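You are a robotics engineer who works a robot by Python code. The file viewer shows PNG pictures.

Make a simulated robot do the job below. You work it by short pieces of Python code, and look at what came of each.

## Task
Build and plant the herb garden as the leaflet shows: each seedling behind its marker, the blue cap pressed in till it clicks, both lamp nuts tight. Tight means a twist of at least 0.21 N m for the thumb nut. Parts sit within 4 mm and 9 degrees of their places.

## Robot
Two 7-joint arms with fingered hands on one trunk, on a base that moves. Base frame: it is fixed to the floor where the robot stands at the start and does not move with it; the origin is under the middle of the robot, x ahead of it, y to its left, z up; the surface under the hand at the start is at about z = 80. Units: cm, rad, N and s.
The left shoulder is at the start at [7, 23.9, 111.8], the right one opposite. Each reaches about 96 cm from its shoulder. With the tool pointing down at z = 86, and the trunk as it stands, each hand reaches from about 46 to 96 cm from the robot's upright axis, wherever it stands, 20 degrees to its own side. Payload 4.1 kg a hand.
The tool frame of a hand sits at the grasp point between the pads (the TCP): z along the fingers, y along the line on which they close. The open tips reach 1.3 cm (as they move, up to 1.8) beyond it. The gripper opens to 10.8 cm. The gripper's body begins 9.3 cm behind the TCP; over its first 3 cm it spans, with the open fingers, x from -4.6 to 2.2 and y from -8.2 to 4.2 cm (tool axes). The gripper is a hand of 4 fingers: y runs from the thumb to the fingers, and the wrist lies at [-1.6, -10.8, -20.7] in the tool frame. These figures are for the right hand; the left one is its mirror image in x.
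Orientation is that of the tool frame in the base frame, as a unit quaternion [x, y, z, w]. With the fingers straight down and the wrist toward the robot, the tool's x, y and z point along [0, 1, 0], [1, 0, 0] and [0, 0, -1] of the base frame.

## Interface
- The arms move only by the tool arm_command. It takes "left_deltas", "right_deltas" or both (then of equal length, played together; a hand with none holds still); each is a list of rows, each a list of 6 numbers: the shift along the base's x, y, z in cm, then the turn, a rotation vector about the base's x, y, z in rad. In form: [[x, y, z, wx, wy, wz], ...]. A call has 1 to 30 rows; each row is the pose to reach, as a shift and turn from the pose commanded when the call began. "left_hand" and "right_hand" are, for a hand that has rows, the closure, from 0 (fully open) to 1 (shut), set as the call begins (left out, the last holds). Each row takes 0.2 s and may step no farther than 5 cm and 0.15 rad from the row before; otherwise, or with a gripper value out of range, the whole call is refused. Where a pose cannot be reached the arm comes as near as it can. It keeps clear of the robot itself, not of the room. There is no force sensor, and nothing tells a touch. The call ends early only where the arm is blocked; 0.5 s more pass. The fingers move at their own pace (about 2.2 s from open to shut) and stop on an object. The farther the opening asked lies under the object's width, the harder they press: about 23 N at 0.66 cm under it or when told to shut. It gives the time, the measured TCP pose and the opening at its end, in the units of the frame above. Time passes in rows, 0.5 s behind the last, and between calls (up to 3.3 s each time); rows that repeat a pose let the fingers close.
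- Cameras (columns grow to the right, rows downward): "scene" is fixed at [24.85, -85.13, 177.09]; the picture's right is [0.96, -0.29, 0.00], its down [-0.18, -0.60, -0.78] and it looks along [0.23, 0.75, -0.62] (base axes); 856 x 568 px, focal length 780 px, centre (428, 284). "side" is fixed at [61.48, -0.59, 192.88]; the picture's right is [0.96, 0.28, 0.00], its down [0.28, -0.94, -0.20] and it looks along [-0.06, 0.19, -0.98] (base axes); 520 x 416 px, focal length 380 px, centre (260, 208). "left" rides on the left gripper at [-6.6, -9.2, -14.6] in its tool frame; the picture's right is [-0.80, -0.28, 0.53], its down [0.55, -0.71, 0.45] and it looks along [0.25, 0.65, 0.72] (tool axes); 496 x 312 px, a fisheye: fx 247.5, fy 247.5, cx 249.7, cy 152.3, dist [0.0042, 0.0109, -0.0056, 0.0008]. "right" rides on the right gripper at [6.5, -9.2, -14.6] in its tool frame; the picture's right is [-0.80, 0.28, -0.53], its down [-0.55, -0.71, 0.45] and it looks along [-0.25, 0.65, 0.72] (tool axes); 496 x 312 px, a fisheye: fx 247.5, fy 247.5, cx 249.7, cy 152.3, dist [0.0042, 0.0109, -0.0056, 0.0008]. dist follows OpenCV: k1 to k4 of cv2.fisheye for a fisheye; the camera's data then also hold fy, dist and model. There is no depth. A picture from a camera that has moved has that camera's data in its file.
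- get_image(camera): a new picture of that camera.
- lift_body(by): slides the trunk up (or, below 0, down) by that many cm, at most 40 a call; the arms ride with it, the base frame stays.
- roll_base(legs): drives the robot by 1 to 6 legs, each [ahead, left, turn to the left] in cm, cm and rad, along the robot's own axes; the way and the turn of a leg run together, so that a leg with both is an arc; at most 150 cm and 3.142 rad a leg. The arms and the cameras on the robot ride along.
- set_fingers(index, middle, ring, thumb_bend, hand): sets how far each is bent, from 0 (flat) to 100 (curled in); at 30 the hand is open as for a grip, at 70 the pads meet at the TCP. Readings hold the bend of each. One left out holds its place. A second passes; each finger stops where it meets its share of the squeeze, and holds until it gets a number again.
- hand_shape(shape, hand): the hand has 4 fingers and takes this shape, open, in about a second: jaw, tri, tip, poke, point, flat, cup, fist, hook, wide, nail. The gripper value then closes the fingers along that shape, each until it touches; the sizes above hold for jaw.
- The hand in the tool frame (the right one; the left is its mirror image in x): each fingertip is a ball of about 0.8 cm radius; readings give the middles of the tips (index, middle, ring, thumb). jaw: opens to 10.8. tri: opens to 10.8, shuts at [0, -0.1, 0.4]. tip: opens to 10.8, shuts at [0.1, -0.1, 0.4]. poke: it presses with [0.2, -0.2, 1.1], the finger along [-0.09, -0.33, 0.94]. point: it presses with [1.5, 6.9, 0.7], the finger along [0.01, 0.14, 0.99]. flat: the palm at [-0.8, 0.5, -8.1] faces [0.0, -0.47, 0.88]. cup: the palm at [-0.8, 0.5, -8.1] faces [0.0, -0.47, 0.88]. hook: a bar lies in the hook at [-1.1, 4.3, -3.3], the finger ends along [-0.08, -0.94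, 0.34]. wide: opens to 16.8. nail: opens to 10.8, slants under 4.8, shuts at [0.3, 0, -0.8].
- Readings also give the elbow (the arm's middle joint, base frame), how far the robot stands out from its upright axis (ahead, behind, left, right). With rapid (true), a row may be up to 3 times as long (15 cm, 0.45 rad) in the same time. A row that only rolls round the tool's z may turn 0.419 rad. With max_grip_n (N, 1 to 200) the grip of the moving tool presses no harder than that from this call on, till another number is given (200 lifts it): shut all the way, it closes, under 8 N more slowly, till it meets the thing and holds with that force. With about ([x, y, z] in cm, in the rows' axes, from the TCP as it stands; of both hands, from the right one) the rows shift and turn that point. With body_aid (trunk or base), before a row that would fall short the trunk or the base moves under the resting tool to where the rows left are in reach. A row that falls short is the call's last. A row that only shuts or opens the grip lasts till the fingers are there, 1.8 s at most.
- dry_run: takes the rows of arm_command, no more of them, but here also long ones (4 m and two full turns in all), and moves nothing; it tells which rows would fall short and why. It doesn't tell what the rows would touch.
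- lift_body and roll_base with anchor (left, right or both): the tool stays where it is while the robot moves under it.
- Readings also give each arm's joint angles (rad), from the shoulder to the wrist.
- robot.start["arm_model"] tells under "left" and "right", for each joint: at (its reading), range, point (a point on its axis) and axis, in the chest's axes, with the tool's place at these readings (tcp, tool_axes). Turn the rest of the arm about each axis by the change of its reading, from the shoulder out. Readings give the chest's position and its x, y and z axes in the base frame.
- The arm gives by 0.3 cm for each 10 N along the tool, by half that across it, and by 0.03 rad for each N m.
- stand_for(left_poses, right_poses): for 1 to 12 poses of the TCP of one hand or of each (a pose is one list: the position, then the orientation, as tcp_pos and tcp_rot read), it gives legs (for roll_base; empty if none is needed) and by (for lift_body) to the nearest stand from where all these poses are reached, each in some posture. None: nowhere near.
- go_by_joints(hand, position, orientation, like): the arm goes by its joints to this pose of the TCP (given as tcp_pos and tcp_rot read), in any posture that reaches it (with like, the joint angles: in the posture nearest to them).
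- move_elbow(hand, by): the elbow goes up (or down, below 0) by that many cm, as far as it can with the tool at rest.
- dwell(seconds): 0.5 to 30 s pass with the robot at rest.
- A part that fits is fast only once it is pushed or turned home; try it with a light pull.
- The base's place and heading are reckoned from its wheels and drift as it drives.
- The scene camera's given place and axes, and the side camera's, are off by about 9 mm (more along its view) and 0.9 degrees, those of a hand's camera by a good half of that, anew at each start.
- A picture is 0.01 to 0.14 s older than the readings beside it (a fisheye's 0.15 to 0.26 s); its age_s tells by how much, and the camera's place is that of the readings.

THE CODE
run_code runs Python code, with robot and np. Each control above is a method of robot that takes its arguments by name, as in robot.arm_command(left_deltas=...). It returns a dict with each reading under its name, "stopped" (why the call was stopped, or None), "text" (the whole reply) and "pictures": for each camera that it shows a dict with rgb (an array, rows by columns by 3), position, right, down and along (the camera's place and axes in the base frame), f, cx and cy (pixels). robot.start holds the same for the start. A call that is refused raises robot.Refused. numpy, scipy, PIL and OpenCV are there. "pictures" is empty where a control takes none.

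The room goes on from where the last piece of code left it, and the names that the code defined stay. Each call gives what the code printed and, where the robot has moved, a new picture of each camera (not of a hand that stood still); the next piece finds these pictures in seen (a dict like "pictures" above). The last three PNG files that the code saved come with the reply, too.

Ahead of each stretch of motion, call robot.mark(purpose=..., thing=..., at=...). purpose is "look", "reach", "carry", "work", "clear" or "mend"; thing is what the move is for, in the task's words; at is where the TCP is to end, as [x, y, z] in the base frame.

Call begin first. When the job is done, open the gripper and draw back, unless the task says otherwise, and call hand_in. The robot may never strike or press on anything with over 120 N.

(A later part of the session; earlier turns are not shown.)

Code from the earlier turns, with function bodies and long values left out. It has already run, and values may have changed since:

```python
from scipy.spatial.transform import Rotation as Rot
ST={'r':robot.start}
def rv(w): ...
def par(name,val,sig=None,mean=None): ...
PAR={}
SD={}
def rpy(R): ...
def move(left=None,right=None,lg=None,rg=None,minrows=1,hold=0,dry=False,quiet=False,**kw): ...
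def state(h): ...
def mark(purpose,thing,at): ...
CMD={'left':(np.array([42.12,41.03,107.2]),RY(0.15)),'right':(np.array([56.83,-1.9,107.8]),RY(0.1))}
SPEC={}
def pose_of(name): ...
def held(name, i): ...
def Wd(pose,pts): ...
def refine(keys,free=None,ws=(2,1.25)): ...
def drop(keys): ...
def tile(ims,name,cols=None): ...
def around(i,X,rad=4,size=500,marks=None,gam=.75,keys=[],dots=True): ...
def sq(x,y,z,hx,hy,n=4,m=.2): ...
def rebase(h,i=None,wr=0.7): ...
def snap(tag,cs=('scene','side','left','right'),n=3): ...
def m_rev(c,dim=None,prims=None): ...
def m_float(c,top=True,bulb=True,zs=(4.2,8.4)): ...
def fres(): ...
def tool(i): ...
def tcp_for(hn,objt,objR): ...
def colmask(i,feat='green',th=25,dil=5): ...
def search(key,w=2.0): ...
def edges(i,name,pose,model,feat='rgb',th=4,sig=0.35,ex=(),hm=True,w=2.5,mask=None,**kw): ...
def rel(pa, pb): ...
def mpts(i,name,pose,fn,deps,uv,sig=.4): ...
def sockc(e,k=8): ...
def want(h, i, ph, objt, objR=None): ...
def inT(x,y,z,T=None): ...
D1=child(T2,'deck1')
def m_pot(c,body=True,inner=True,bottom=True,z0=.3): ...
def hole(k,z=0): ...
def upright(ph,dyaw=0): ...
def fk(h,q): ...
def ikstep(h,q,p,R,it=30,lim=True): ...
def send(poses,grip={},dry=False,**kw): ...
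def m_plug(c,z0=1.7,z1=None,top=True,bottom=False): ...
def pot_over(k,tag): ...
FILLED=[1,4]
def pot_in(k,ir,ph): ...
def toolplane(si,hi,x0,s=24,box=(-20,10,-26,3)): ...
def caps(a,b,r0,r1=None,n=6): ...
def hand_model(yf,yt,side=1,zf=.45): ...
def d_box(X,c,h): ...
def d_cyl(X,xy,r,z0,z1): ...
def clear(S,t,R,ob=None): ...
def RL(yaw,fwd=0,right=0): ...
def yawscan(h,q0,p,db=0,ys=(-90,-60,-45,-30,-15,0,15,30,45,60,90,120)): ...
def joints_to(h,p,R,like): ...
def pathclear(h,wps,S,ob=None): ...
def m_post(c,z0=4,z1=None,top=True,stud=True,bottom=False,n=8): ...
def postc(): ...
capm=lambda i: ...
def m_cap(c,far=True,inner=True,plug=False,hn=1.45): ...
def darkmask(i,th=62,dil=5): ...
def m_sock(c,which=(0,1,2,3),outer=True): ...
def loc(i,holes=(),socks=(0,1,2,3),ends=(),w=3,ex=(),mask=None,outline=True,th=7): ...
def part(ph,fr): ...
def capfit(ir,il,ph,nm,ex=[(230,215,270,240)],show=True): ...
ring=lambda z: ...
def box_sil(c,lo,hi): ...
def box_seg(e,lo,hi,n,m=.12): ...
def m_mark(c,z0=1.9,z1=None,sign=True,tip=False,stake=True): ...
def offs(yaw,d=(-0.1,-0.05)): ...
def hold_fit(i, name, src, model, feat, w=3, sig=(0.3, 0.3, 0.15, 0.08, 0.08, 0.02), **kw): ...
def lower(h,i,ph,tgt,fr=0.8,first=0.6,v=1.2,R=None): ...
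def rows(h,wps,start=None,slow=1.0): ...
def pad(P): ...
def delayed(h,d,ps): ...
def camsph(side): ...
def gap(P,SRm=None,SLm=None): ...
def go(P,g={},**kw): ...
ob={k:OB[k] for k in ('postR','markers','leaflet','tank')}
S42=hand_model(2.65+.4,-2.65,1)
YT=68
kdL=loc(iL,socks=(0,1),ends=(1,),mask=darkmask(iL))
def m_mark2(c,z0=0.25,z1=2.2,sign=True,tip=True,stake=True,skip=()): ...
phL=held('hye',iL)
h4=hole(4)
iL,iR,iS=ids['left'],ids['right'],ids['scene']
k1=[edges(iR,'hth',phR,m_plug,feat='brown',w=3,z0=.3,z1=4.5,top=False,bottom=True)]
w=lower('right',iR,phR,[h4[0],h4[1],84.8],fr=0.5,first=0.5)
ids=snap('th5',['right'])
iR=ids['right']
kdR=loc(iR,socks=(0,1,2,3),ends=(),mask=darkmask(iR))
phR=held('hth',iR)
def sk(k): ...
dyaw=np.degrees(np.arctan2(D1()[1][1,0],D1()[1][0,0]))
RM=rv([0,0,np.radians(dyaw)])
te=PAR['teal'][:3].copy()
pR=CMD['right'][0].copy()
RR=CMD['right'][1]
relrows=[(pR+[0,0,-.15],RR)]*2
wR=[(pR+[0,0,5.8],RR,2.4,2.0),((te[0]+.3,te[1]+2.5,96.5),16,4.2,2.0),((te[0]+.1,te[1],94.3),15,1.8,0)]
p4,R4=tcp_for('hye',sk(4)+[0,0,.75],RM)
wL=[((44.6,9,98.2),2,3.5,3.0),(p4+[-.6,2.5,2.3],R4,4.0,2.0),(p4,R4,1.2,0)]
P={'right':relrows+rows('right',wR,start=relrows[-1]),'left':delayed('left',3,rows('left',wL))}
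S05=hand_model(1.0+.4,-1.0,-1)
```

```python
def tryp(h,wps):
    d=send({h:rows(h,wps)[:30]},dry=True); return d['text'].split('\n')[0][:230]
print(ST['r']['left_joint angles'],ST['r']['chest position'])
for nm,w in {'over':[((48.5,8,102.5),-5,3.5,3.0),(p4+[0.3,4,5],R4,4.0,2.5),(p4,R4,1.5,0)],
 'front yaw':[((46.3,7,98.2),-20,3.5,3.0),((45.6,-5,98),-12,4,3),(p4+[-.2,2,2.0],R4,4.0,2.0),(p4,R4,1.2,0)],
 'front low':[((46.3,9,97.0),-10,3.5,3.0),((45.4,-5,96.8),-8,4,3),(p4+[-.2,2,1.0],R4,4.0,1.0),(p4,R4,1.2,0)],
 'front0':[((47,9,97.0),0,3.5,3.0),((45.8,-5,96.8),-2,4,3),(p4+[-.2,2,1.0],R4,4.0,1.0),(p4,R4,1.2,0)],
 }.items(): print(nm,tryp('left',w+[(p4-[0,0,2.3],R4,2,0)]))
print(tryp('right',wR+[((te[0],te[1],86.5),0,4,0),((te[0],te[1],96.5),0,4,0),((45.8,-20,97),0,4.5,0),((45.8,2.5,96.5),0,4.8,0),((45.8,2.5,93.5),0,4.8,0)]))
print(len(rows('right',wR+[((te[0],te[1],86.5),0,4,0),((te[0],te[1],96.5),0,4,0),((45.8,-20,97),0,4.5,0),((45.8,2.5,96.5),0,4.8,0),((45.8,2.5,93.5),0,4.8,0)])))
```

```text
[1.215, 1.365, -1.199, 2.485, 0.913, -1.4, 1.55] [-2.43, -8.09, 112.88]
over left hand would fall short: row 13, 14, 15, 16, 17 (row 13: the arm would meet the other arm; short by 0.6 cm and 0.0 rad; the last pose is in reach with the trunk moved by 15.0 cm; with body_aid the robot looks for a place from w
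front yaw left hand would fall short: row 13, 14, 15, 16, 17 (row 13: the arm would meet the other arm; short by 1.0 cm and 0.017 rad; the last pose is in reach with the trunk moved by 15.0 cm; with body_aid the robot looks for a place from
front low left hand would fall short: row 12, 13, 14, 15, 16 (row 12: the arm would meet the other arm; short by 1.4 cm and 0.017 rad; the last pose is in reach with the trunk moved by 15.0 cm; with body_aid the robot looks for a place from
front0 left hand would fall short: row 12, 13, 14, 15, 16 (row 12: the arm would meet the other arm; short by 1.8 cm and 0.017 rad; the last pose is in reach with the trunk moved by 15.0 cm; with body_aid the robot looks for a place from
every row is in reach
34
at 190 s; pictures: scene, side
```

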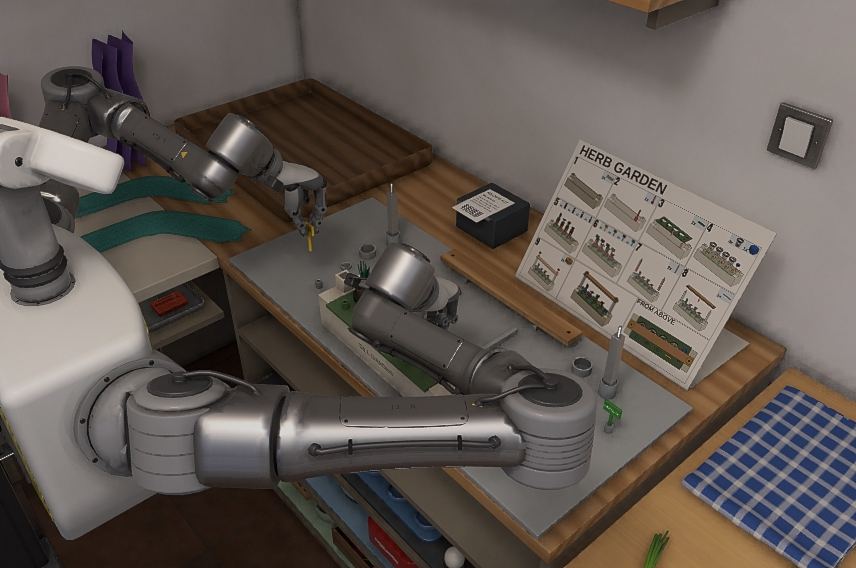

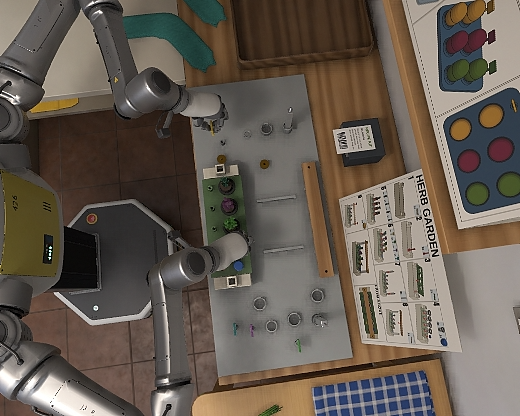

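```python
wL=[((46.8,9,97.1),-3,3.5,3.0),((45.6,-5,97.0),-3,4,3),(p4+[-.1,2,1.2],R4,4.0,1.2),(p4,R4,1.2,0)]
P={'right':relrows+rows('right',wR,start=relrows[-1]),'left':delayed('left',3,rows('left',wL))}
print({h:len(v) for h,v in P.items()},gap(pad(P),SLm=S05))
assert gap(pad(P),SLm=S05).min()>3.5
mark('carry','yellow marker to socket 4 (right hand lets go of the seedling and goes to the teal marker)',p4)
go(P,{'right':1-4.6/10.8})
ids=snap('ye2',['scene','side','left','right']); iL,iR,iS=ids['left'],ids['right'],ids['scene']
kdL=loc(iL,socks=(1,2),ends=(-1,),mask=darkmask(iL)); kdR=loc(iR,socks=(),ends=(-1,),mask=darkmask(iR))
phL=held('hye',iL); print(phL()[0],sk(4))
tile([around(iL,sk(4)+[0,0,2],3.5,600,keys=kdL),around(iR,sk(4)+[0,0,2],4,600,keys=kdR),around(iS,sk(4)+[0,0,2],5,600)],'a.png',3)
```

```text
{'right': 14, 'left': 17} [18.8 18.8 18.6 17.6 15.8 14.7 14.8 15.7 16.3 15.8 15.1 14.2 12.6 10.3  8.4  7.1  6.4]
17 rows
right at [ 48.04 -36.59  94.18] rpy [-0.3   0.36 14.82] err [ 0.02 -0.19 -0.12] [-0.38  0.27 -0.18] open 4.57 bend [53.0, 53.0, 95.0, 53.0] t 194.5
left at [ 45.73 -14.92  95.55] rpy [ 1.95 -0.61 -2.98] err [-0.11 -0.08 -0.06] [-0.38  0.24 -0.26] open 0.0 bend [70.0, 70.0, 100.0, 70.0] t 194.5
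ye2 {'scene': 164, 'side': 165, 'left': 166, 'right': 167}
loc 166 left rms 0.72 tool [ 45.82 -14.92  95.51] corr [ 0.09  0.03 -0.05] sd [0.01 0.01 0.02]
loc 167 right rms 0.77 tool [ 47.92 -36.56  94.24] corr [-0.13  0.02 -0.02] sd [0.03 0.02 0.04]
[ 45.59 -14.96  90.39] [ 45.62 -14.85  89.74]
at 194 s; pictures: scene, right, left, side, a.png
```

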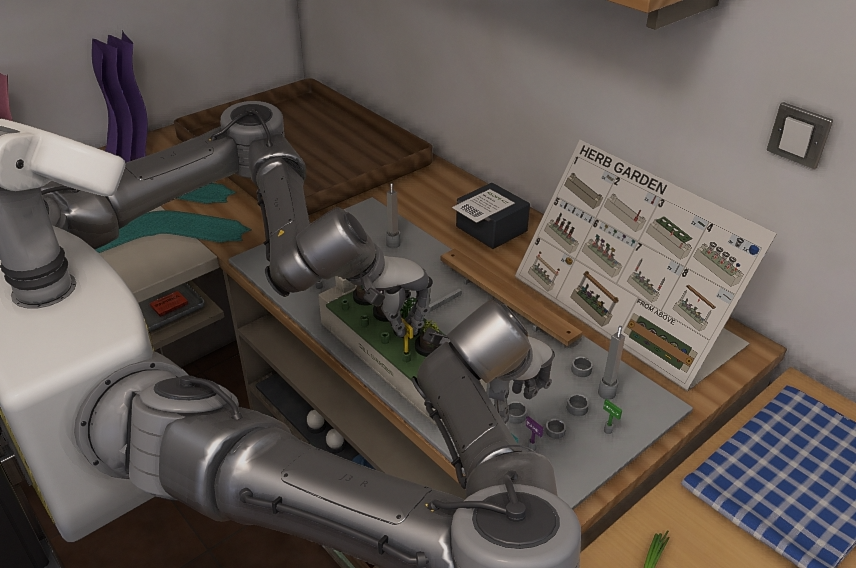

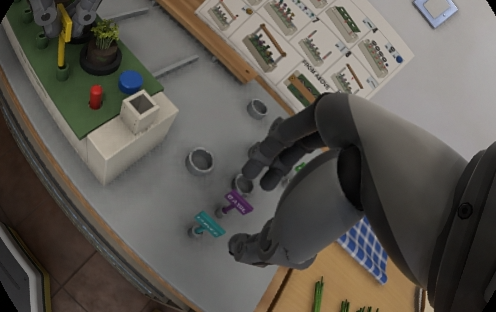

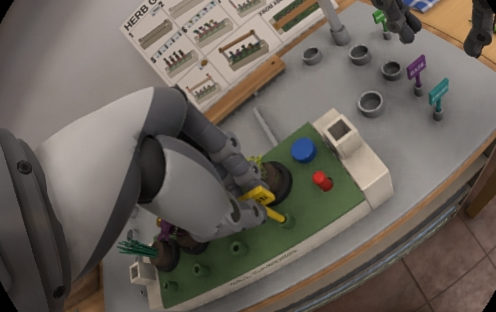

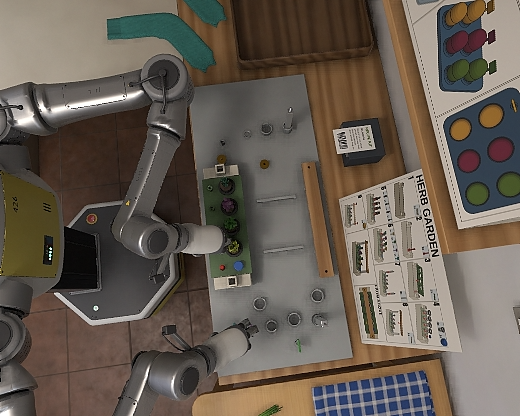

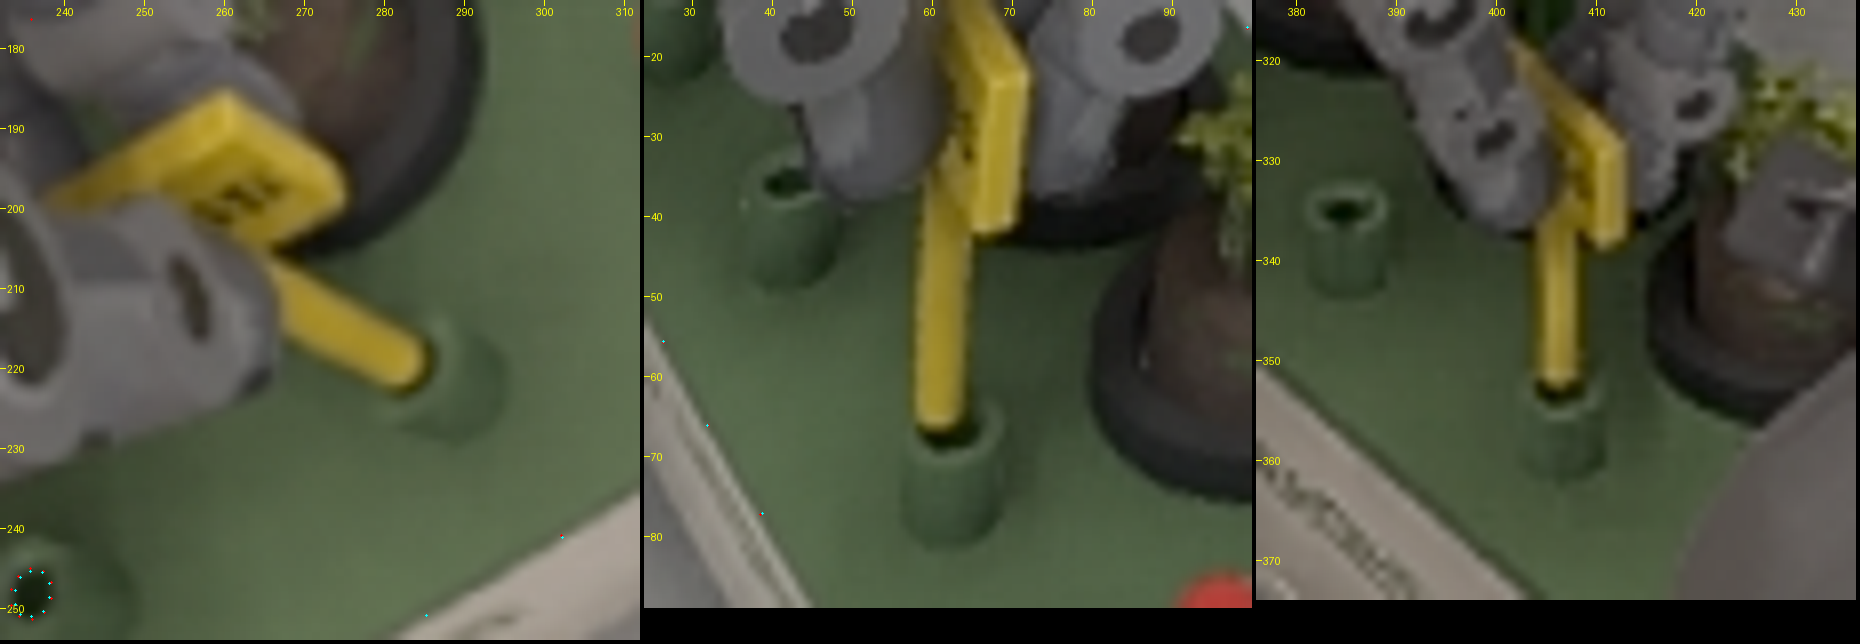

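```python
def sockpose(k):
    def f():
        t,R=D1(); d=PAR['ddim']; return t+R@np.array([d[7],d[4]-d[5]*(k-1),0]),R
    f.deps=getattr(D1,'deps',['deck1']); return f
print([a for a in dir(D1) if not a.startswith('__')], getattr(D1,'deps',None))
def m_sockout(c,near=True):
    return m_rev(c,'ddim',lambda d:[('side',.25,d[9],d[8]-.15,d[9],4),('near',0,d[9],5,1.0)]+([('near',d[8],d[10],5,1.1)] if near else []))
SKP={k:sockpose(k) for k in (1,2,3,4)}
print(SKP[4]()[0])
ks=[edges(iR,'sk4',SKP[4],m_sockout,w=1.5,th=2.5,sig=.3),edges(iL,'sk4',SKP[4],m_sockout,w=1.5,th=2.5,sig=.3),edges(iS,'sk4',SKP[4],m_sockout,w=1.2,th=2.5,sig=.3)]
kM=[edges(iR,n_,pose_of(n_),m_mark,feat='chroma',w=2.5) for n_ in('teal','purple')]
print(refine(ks[:2]+kM+kdR+kdL,['f%d'%iR,'f%d'%iL]),tool(iR)[0],tool(iL)[0])
par('hye',PAR['hye'].copy(),[.3,.3,.2,.06,.06,.1]); phL=held('hye',iL)
for k in [k for k in list(SPEC) if k[1]=='hye']:
    drop(k)
kY=[edges(iL,'hye',phL,m_mark2,feat='chroma',w=2.5,hm=False,z1=1.9),edges(iS,'hye',phL,m_mark2,feat='chroma',w=2,z1=3.0,sign=False),edges(iR,'hye',phL,m_mark2,feat='chroma',w=2.5,z1=3.3,hm=False)]
print(refine(kY,['hye'],ws=(2,1.25)),PAR['hye'][:3],np.degrees(PAR['hye'][3:]),SD['hye'][:3],np.degrees(SD['hye'][3:]))
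print(phL()[0]-sk(4),phL()[1][:,2],np.degrees(np.arctan2(phL()[1][1,0],phL()[1][0,0])))
tile([around(iL,sk(4)+[0,0,2],3,600,keys=kY+ks),around(iR,sk(4)+[0,0,2],3.5,600,keys=kY+ks),around(iS,sk(4)+[0,0,1.5],3.5,600,keys=kY+ks)],'a.png',3)
```

```text
['deps'] ['deck1', 'tank2']
[ 45.6  -14.86  88.38]
1.0324343924719457 [ 47.92 -36.56  94.22] [ 45.82 -14.94  95.49]
1.5954837726596842 [-0.48 -0.32 -5.06] [-2.76  2.7  -3.37] [0.01 0.01 0.02] [0.18 0.16 0.37]
[-0.21 -0.2   0.68] [0.03 0.01 1.  ] -6.278027843351681
at 194 s; pictures: a.png
```

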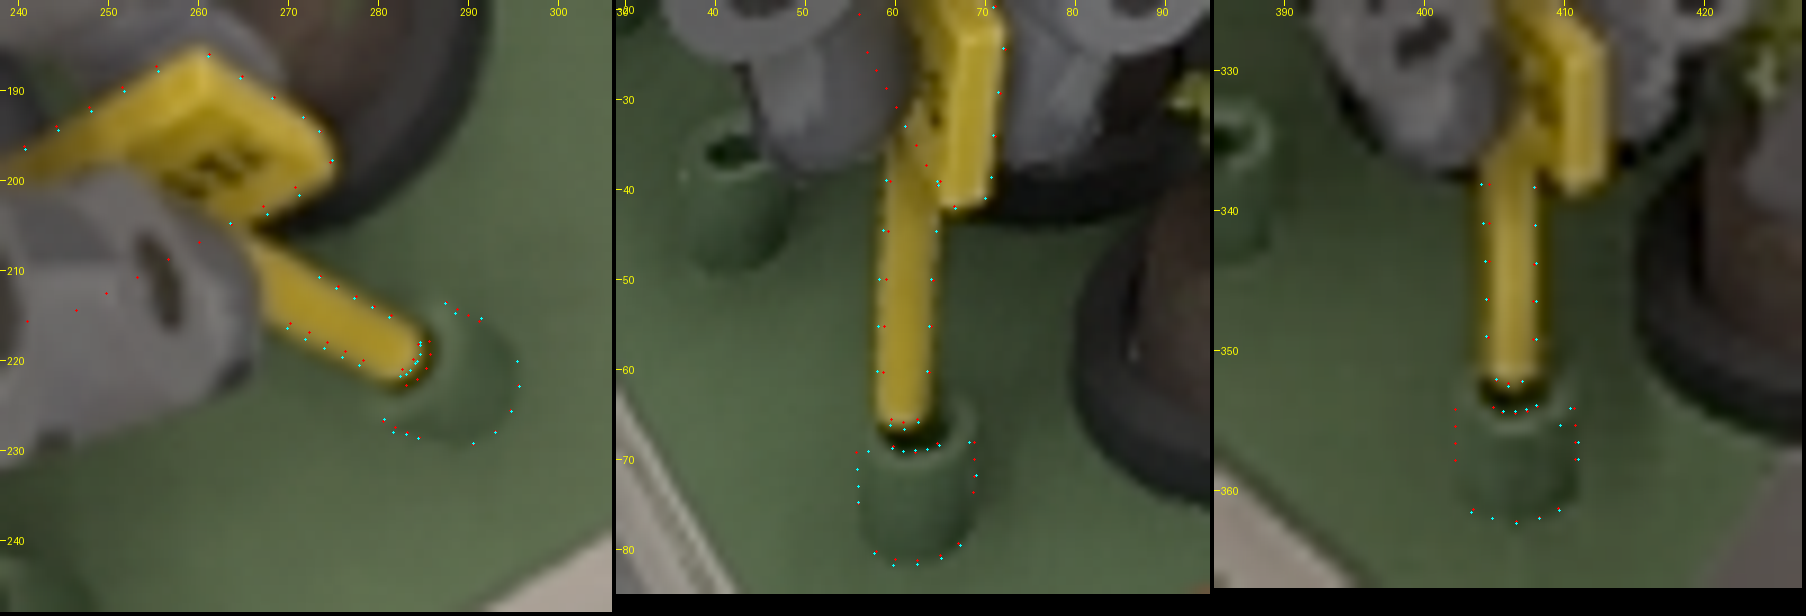

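```python
par('hye',PAR['hye'].copy(),[.3,.3,.015,.06,.06,.1],mean=np.r_[PAR['hye'][:2],-5.25,PAR['hye'][3:]])
print(refine(kY,['hye'],ws=(1.5,1.25)),PAR['hye'][:3],np.degrees(PAR['hye'][3:]))
def mstat(ph,k): 
    t,R=ph(); print('tip-socket',t-sk(k),'tilt',np.degrees(R[:2,2]),'yaw',np.degrees(np.arctan2(R[1,0],R[0,0]))-dyaw)
mstat(phL,4)
def toward(ph,Rt,fr): R=ph()[1]; return rv(fr*Rot.from_matrix(Rt@R.T).as_rotvec())@R
p,R=want('left',iL,phL,sk(4)+[-.05,-.04,.22],toward(phL,RM,0.85))
mark('carry','yellow marker into socket 4',p-[0,0,1.5])
move(left=[(p,R,0.25,0)],minrows=3)
def look_mark(h,nm,k,z1o=1.9,tip=True,other=True,z0=.25):
    o='right' if h=='left' else 'left'
    ids=snap(nm,['scene',h]+([o] if other else [])); i=ids[h]; iS=ids['scene']
    kd=loc(i,socks=tuple(j for j in range(4) if j!=k-1 and j+1 not in FILLED),ends=((-1,) if k>2 else (1,)),mask=darkmask(i))
    ks=[edges(i,'sk',SKP[k],m_sockout,w=1.5,th=2.5,sig=.3,near=False)]; refine(kd+ks,['f%d'%i])
    j=None
    if other:
        j=ids[o]; kd2=loc(j,socks=(),ends=((-1,) if o=='right' else (1,)),mask=darkmask(j))
        ks+=[edges(j,'sk',SKP[k],m_sockout,w=1.5,th=2.5,sig=.3,near=False)]; refine(kd2+ks[1:],['f%d'%j])
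    for q in [q for q in list(SPEC) if q[1]==nm]: drop(q)
    ph=held(nm,i)
    kY=[edges(i,nm,ph,m_mark2,feat='chroma',w=2.5,hm=False,z0=z0,z1=z1o,tip=tip)]
    if other: kY+=[edges(j,nm,ph,m_mark2,feat='chroma',w=2.5,z0=z0,z1=3.3,hm=False,tip=tip)]
    print(refine(kY,[nm],ws=(2,1.25)),PAR[nm][:3],np.degrees(PAR[nm][3:])); mstat(ph,k)
    tile([around(q,sk(k)+[0,0,1.8],3.3,600,keys=kY+ks) for q in (i,j,iS) if q is not None],'a.png',3)
    return i,j,ph
FILLED=[]
iL,iR,phL=look_mark('left','hye',4)
```

```text
1.7531205263757583 [-0.43 -0.27 -5.19] [-2.83  2.94 -2.99]
tip-socket [-0.16 -0.14  0.55] tilt [2.23 0.58] yaw -5.037631817055347
11 rows
left at [ 45.53 -14.77  95.11] rpy [ 2.7  -2.77  1.35] err [-0.24 -0.   -0.18] [-0.23 -0.08 -0.18] open 0.13 bend [70.0, 70.0, 100.0, 69.0] t 197.2
hye {'scene': 168, 'left': 169, 'right': 170}
loc 169 left rms 0.78 tool [ 45.65 -14.77  95.18] corr [0.03 0.05 0.04] sd [0.01 0.01 0.02]
loc 170 right rms 0.70 tool [ 47.91 -36.56  94.22] corr [-0.11  0.03 -0.  ] sd [0.03 0.02 0.04]
1.6472465141258406 [-0.47 -0.26 -5.17] [-2.72  3.36 -3.42]
tip-socket [-0.19  0.08  0.25] tilt [ 0.67 -0.18] yaw -1.3459379388101889
at 197 s; pictures: scene, left, side, a.png
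```

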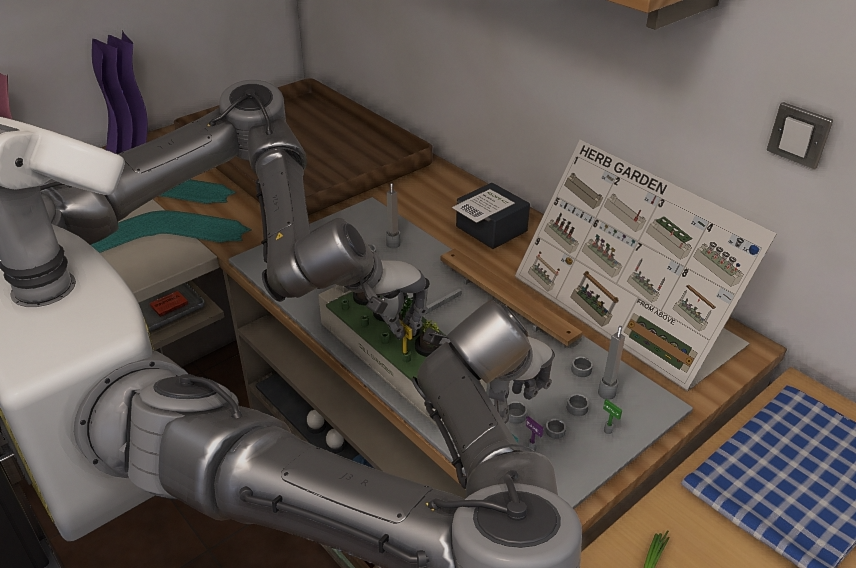

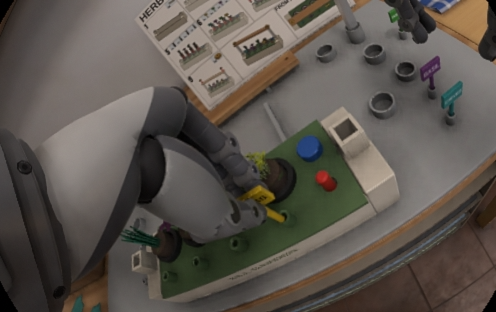

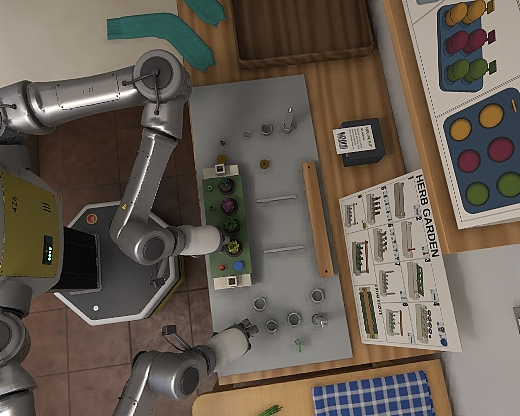

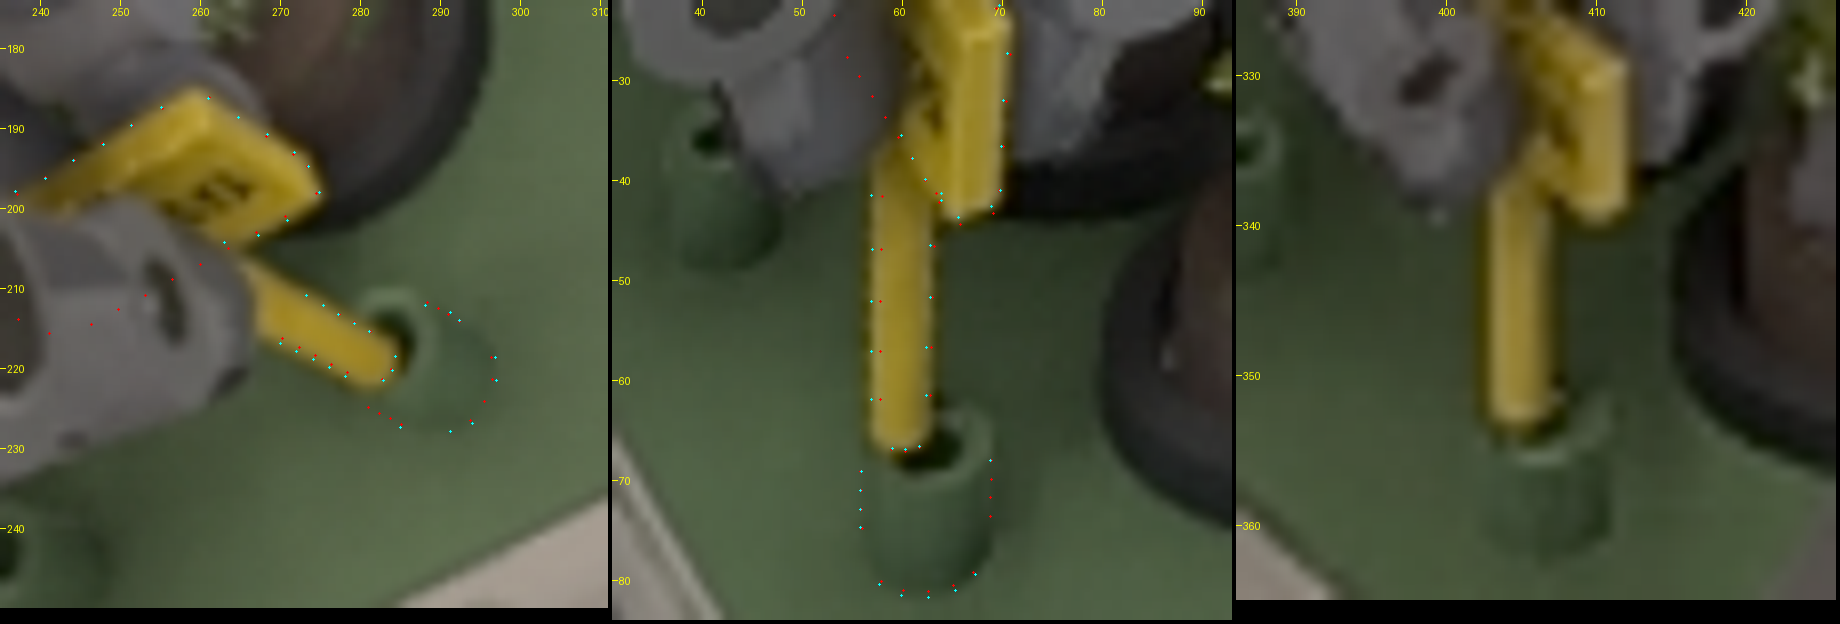

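```python
def nudge(h,d,n=1,R=None,**kw):
    p,R0_=CMD[h]; R=R0_ if R is None else R
    r=send({h:[(p+np.array(d,float)*(k+1)/n,R) for k in range(n)]},{},**kw); state(h); return r
nudge('left',[.2,-.08,-.08])
iL,iR,phL=look_mark('left','hye',4)
```

```text
left at [ 45.8  -14.84  95.11] rpy [ 2.7  -2.77  1.35] err [-0.16  0.   -0.1 ] [-0.23 -0.08 -0.18] open 0.13 bend [70.0, 70.0, 100.0, 69.0] t 197.9
hye {'scene': 171, 'left': 172, 'right': 173}
loc 172 left rms 0.88 tool [ 45.85 -14.77  95.1 ] corr [ 0.02  0.02 -0.01] sd [0.01 0.01 0.02]
loc 173 right rms 0.62 tool [ 47.92 -36.55  94.22] corr [-0.14  0.03 -0.03] sd [0.03 0.02 0.04]
1.5367869154677902 [-0.48 -0.26 -5.16] [-2.69  3.58 -3.48]
tip-socket [-0.01  0.06  0.18] tilt [ 0.86 -0.05] yaw -1.1868903688109067
at 198 s; pictures: scene, side, a.png
```

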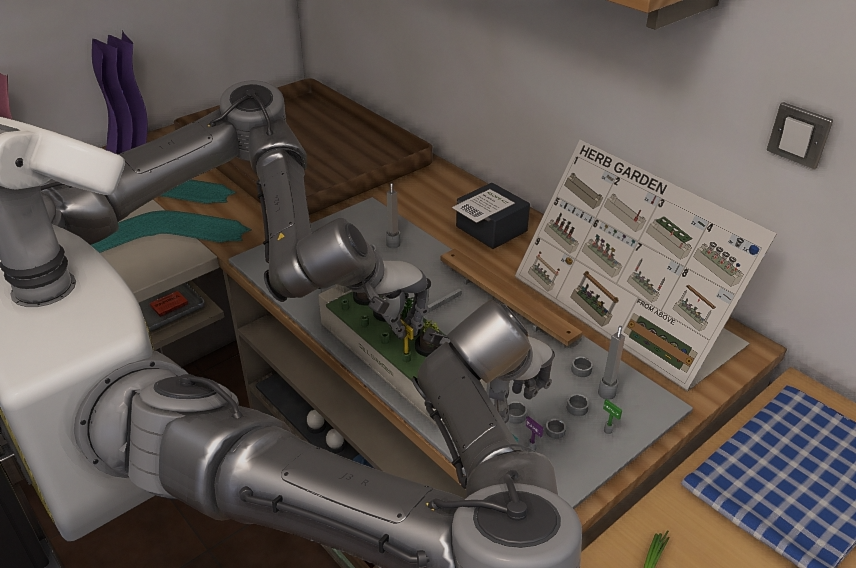

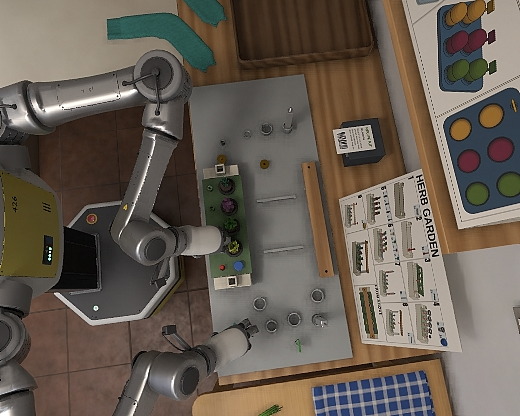

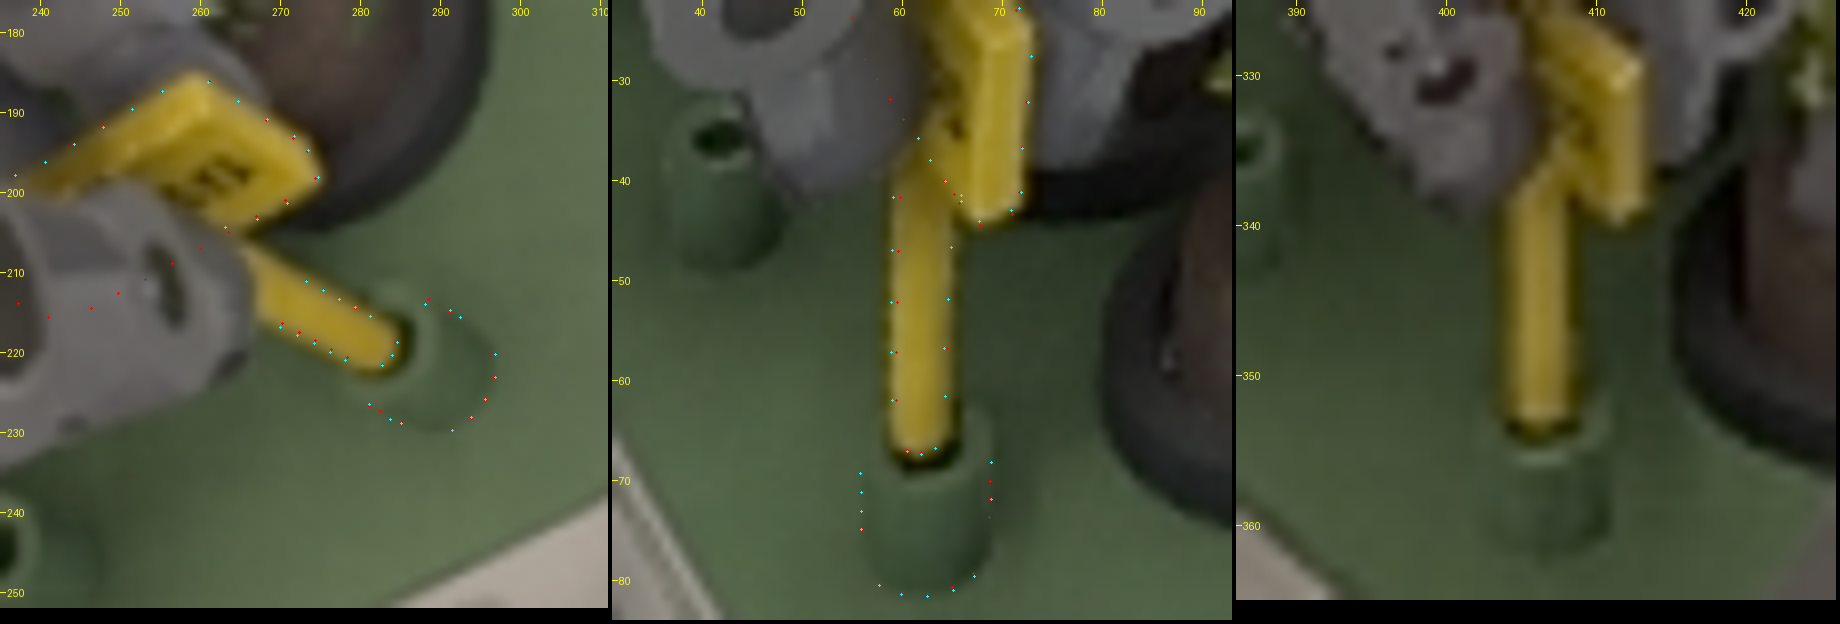

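```python
p,R=CMD['left']
send({'left':[(p+[.02,-.1,-.1],R),(p+[.02,-.1,-.4],R),(p+[.02,-.1,-.7],R)]}); state('left')
iL,iR,phL=look_mark('left','hye',4,tip=False,z0=.9)
```

```text
left at [ 45.85 -15.1   94.34] rpy [ 2.7  -2.77  1.35] err [-0.13 -0.15 -0.17] [-0.23 -0.08 -0.18] open 0.15 bend [70.0, 70.0, 100.0, 69.0] t 199.0
hye {'scene': 174, 'left': 175, 'right': 176}
loc 175 left rms 0.74 tool [ 45.93 -14.98  94.45] corr [0.06 0.01 0.1 ] sd [0.01 0.01 0.02]
loc 176 right rms 0.65 tool [ 47.91 -36.55  94.24] corr [-0.14  0.03 -0.01] sd [0.03 0.02 0.04]
1.569432411774748 [-0.5  -0.25 -5.15] [-2.57  3.65 -3.37]
tip-socket [ 0.05 -0.12 -0.45] tilt [ 0.95 -0.18] yaw -1.1482626167524415
at 199 s; pictures: scene, left, side, a.png
```

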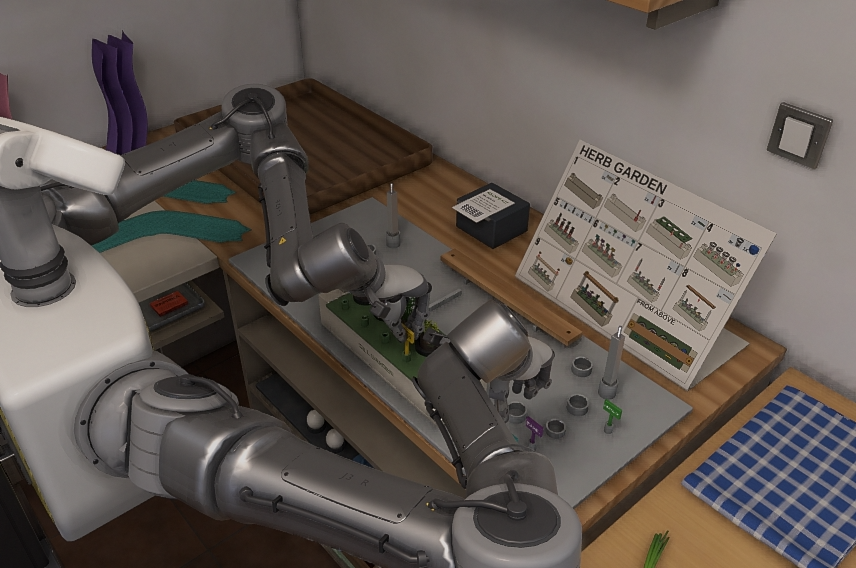

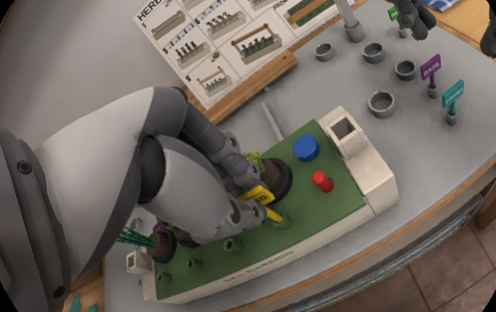

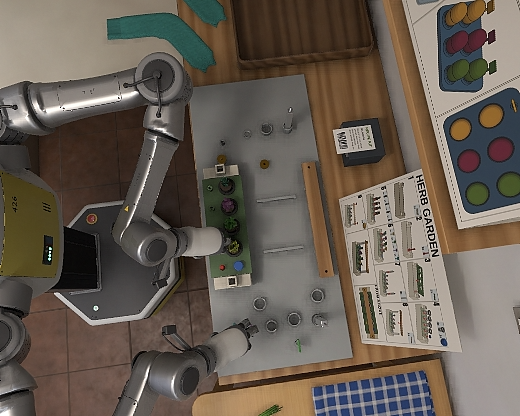

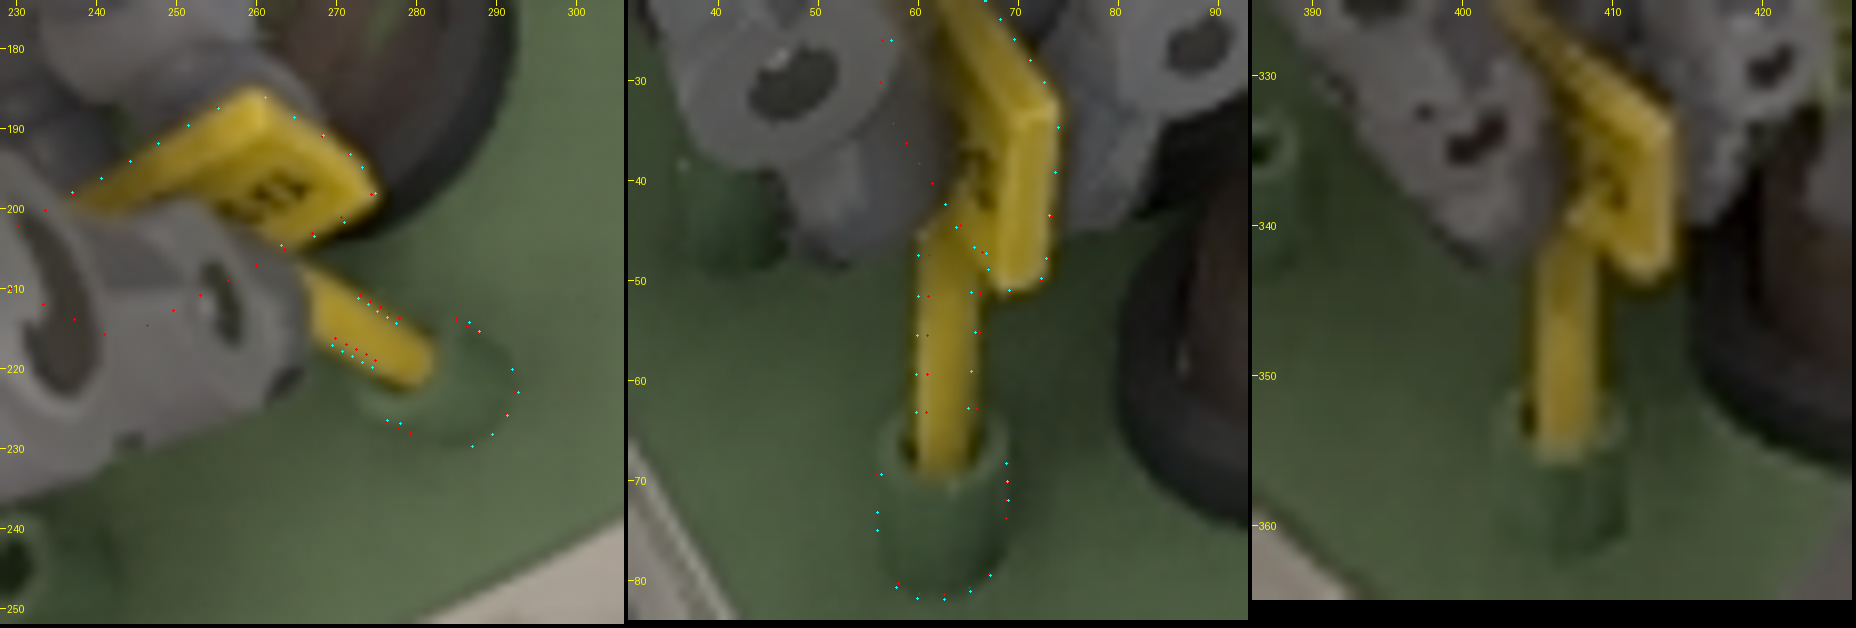

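```python
p,R=CMD['left']
send({'left':[(p+[-.02,.06,-.4],R),(p+[-.03,.07,-.8],R),(p+[-.03,.07,-1.1],R)]}); state('left')
par('hye',PAR['hye'].copy(),[.3,.3,.3,.06,.06,.1])
iL,iR,phL=look_mark('left','hye',4,tip=False,z0=1.9,z1o=2.4)
```

```text
left at [ 45.61 -14.83  93.34] rpy [ 2.7  -2.77  1.45] err [-0.35  0.04 -0.07] [-0.23 -0.08 -0.09] open 0.13 bend [70.0, 70.0, 100.0, 69.0] t 200.1
hye {'scene': 177, 'left': 178, 'right': 179}
loc 178 left rms 0.77 tool [ 45.88 -14.85  93.46] corr [0.13 0.03 0.01] sd [0.01 0.01 0.02]
loc 179 right rms 0.69 tool [ 47.91 -36.55  94.25] corr [-0.12  0.03 -0.02] sd [0.03 0.02 0.04]
1.4732383279155128 [-0.53 -0.29 -5.06] [-2.56  3.48 -3.61]
tip-socket [-0.04 -0.05 -1.35] tilt [ 0.69 -0.13] yaw -1.3931484441079647
at 200 s; pictures: scene, left, side, a.png
```

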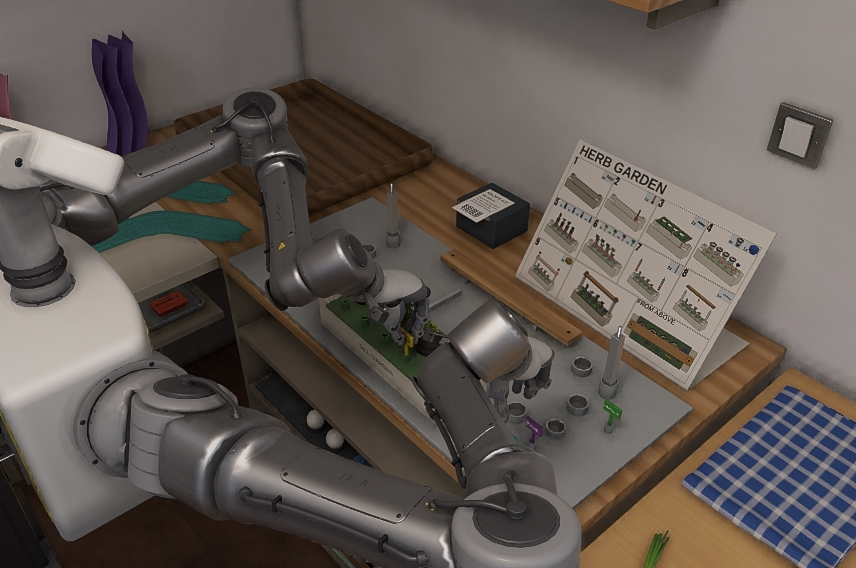

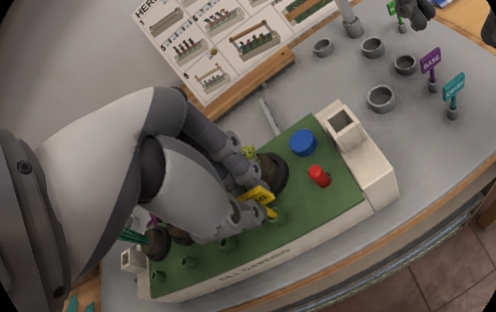

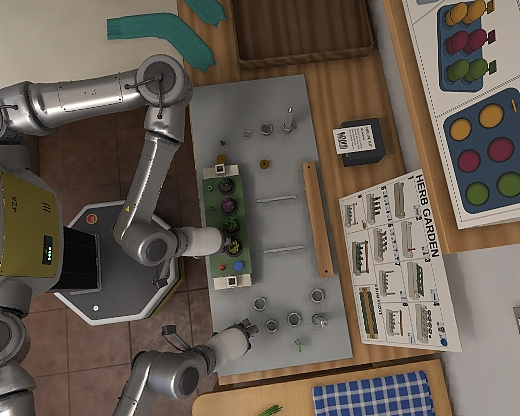

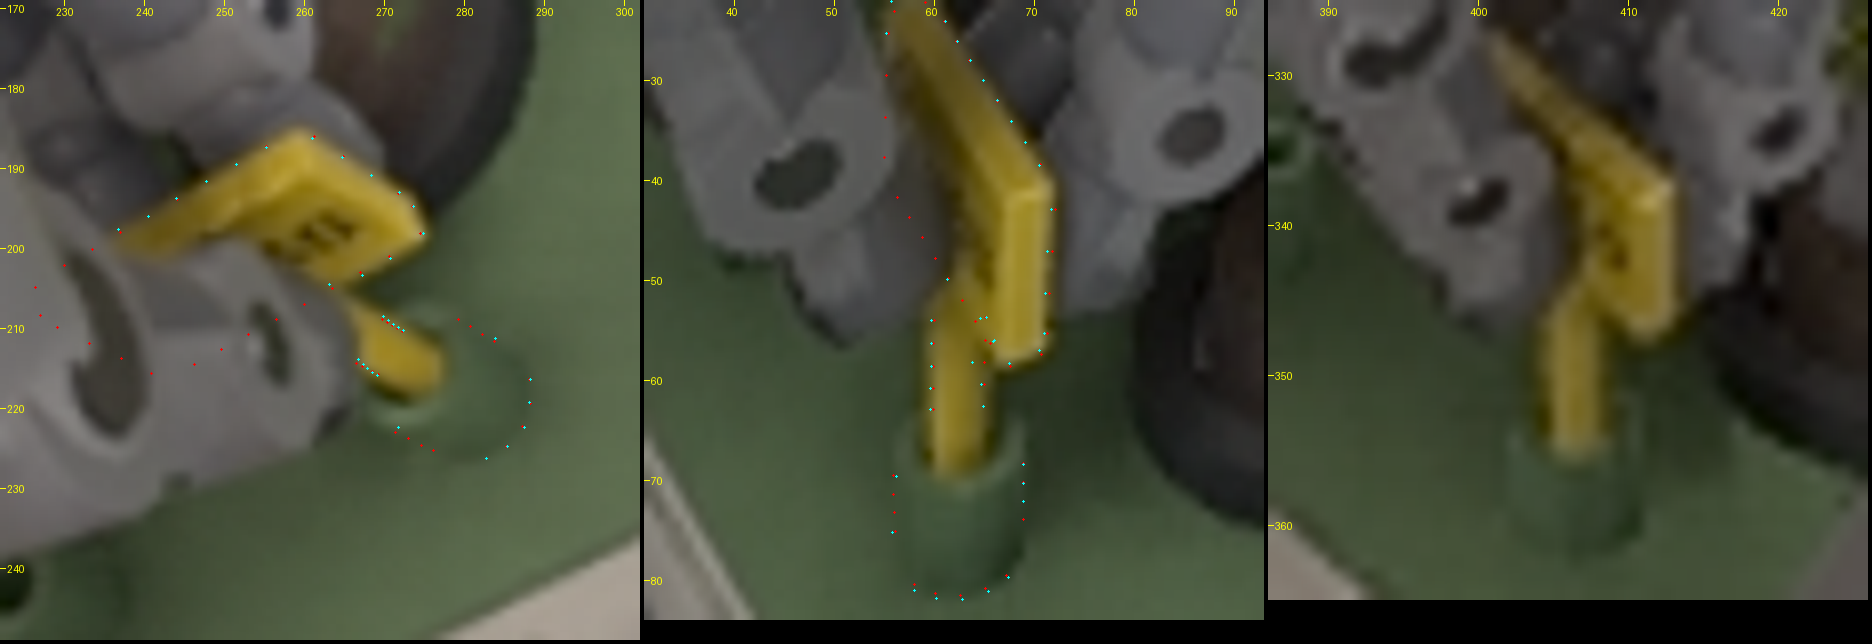

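```python
nudge('left',[0,0,-.42],n=2)
iL,iR,phL=look_mark('left','hye',4,tip=False,z0=2.1,z1o=2.5)
```

```text
left at [ 45.71 -14.98  92.9 ] rpy [ 2.64 -2.67  1.45] err [-0.25 -0.1  -0.09] [-0.3   0.02 -0.09] open 0.04 bend [70.0, 70.0, 100.0, 69.0] t 201.0
hye {'scene': 180, 'left': 181, 'right': 182}
loc 181 left rms 0.89 tool [ 45.88 -14.91  93.1 ] corr [0.06 0.03 0.11] sd [0.01 0.01 0.02]
loc 182 right rms 0.66 tool [ 47.9  -36.55  94.24] corr [-0.15  0.04 -0.01] sd [0.03 0.02 0.04]
1.5141282199385107 [-0.54 -0.29 -5.06] [-2.59  3.49 -3.59]
tip-socket [-0.06 -0.1  -1.71] tilt [ 0.85 -0.16] yaw -1.3566337260233783
at 201 s; pictures: scene, left, side, a.png
```

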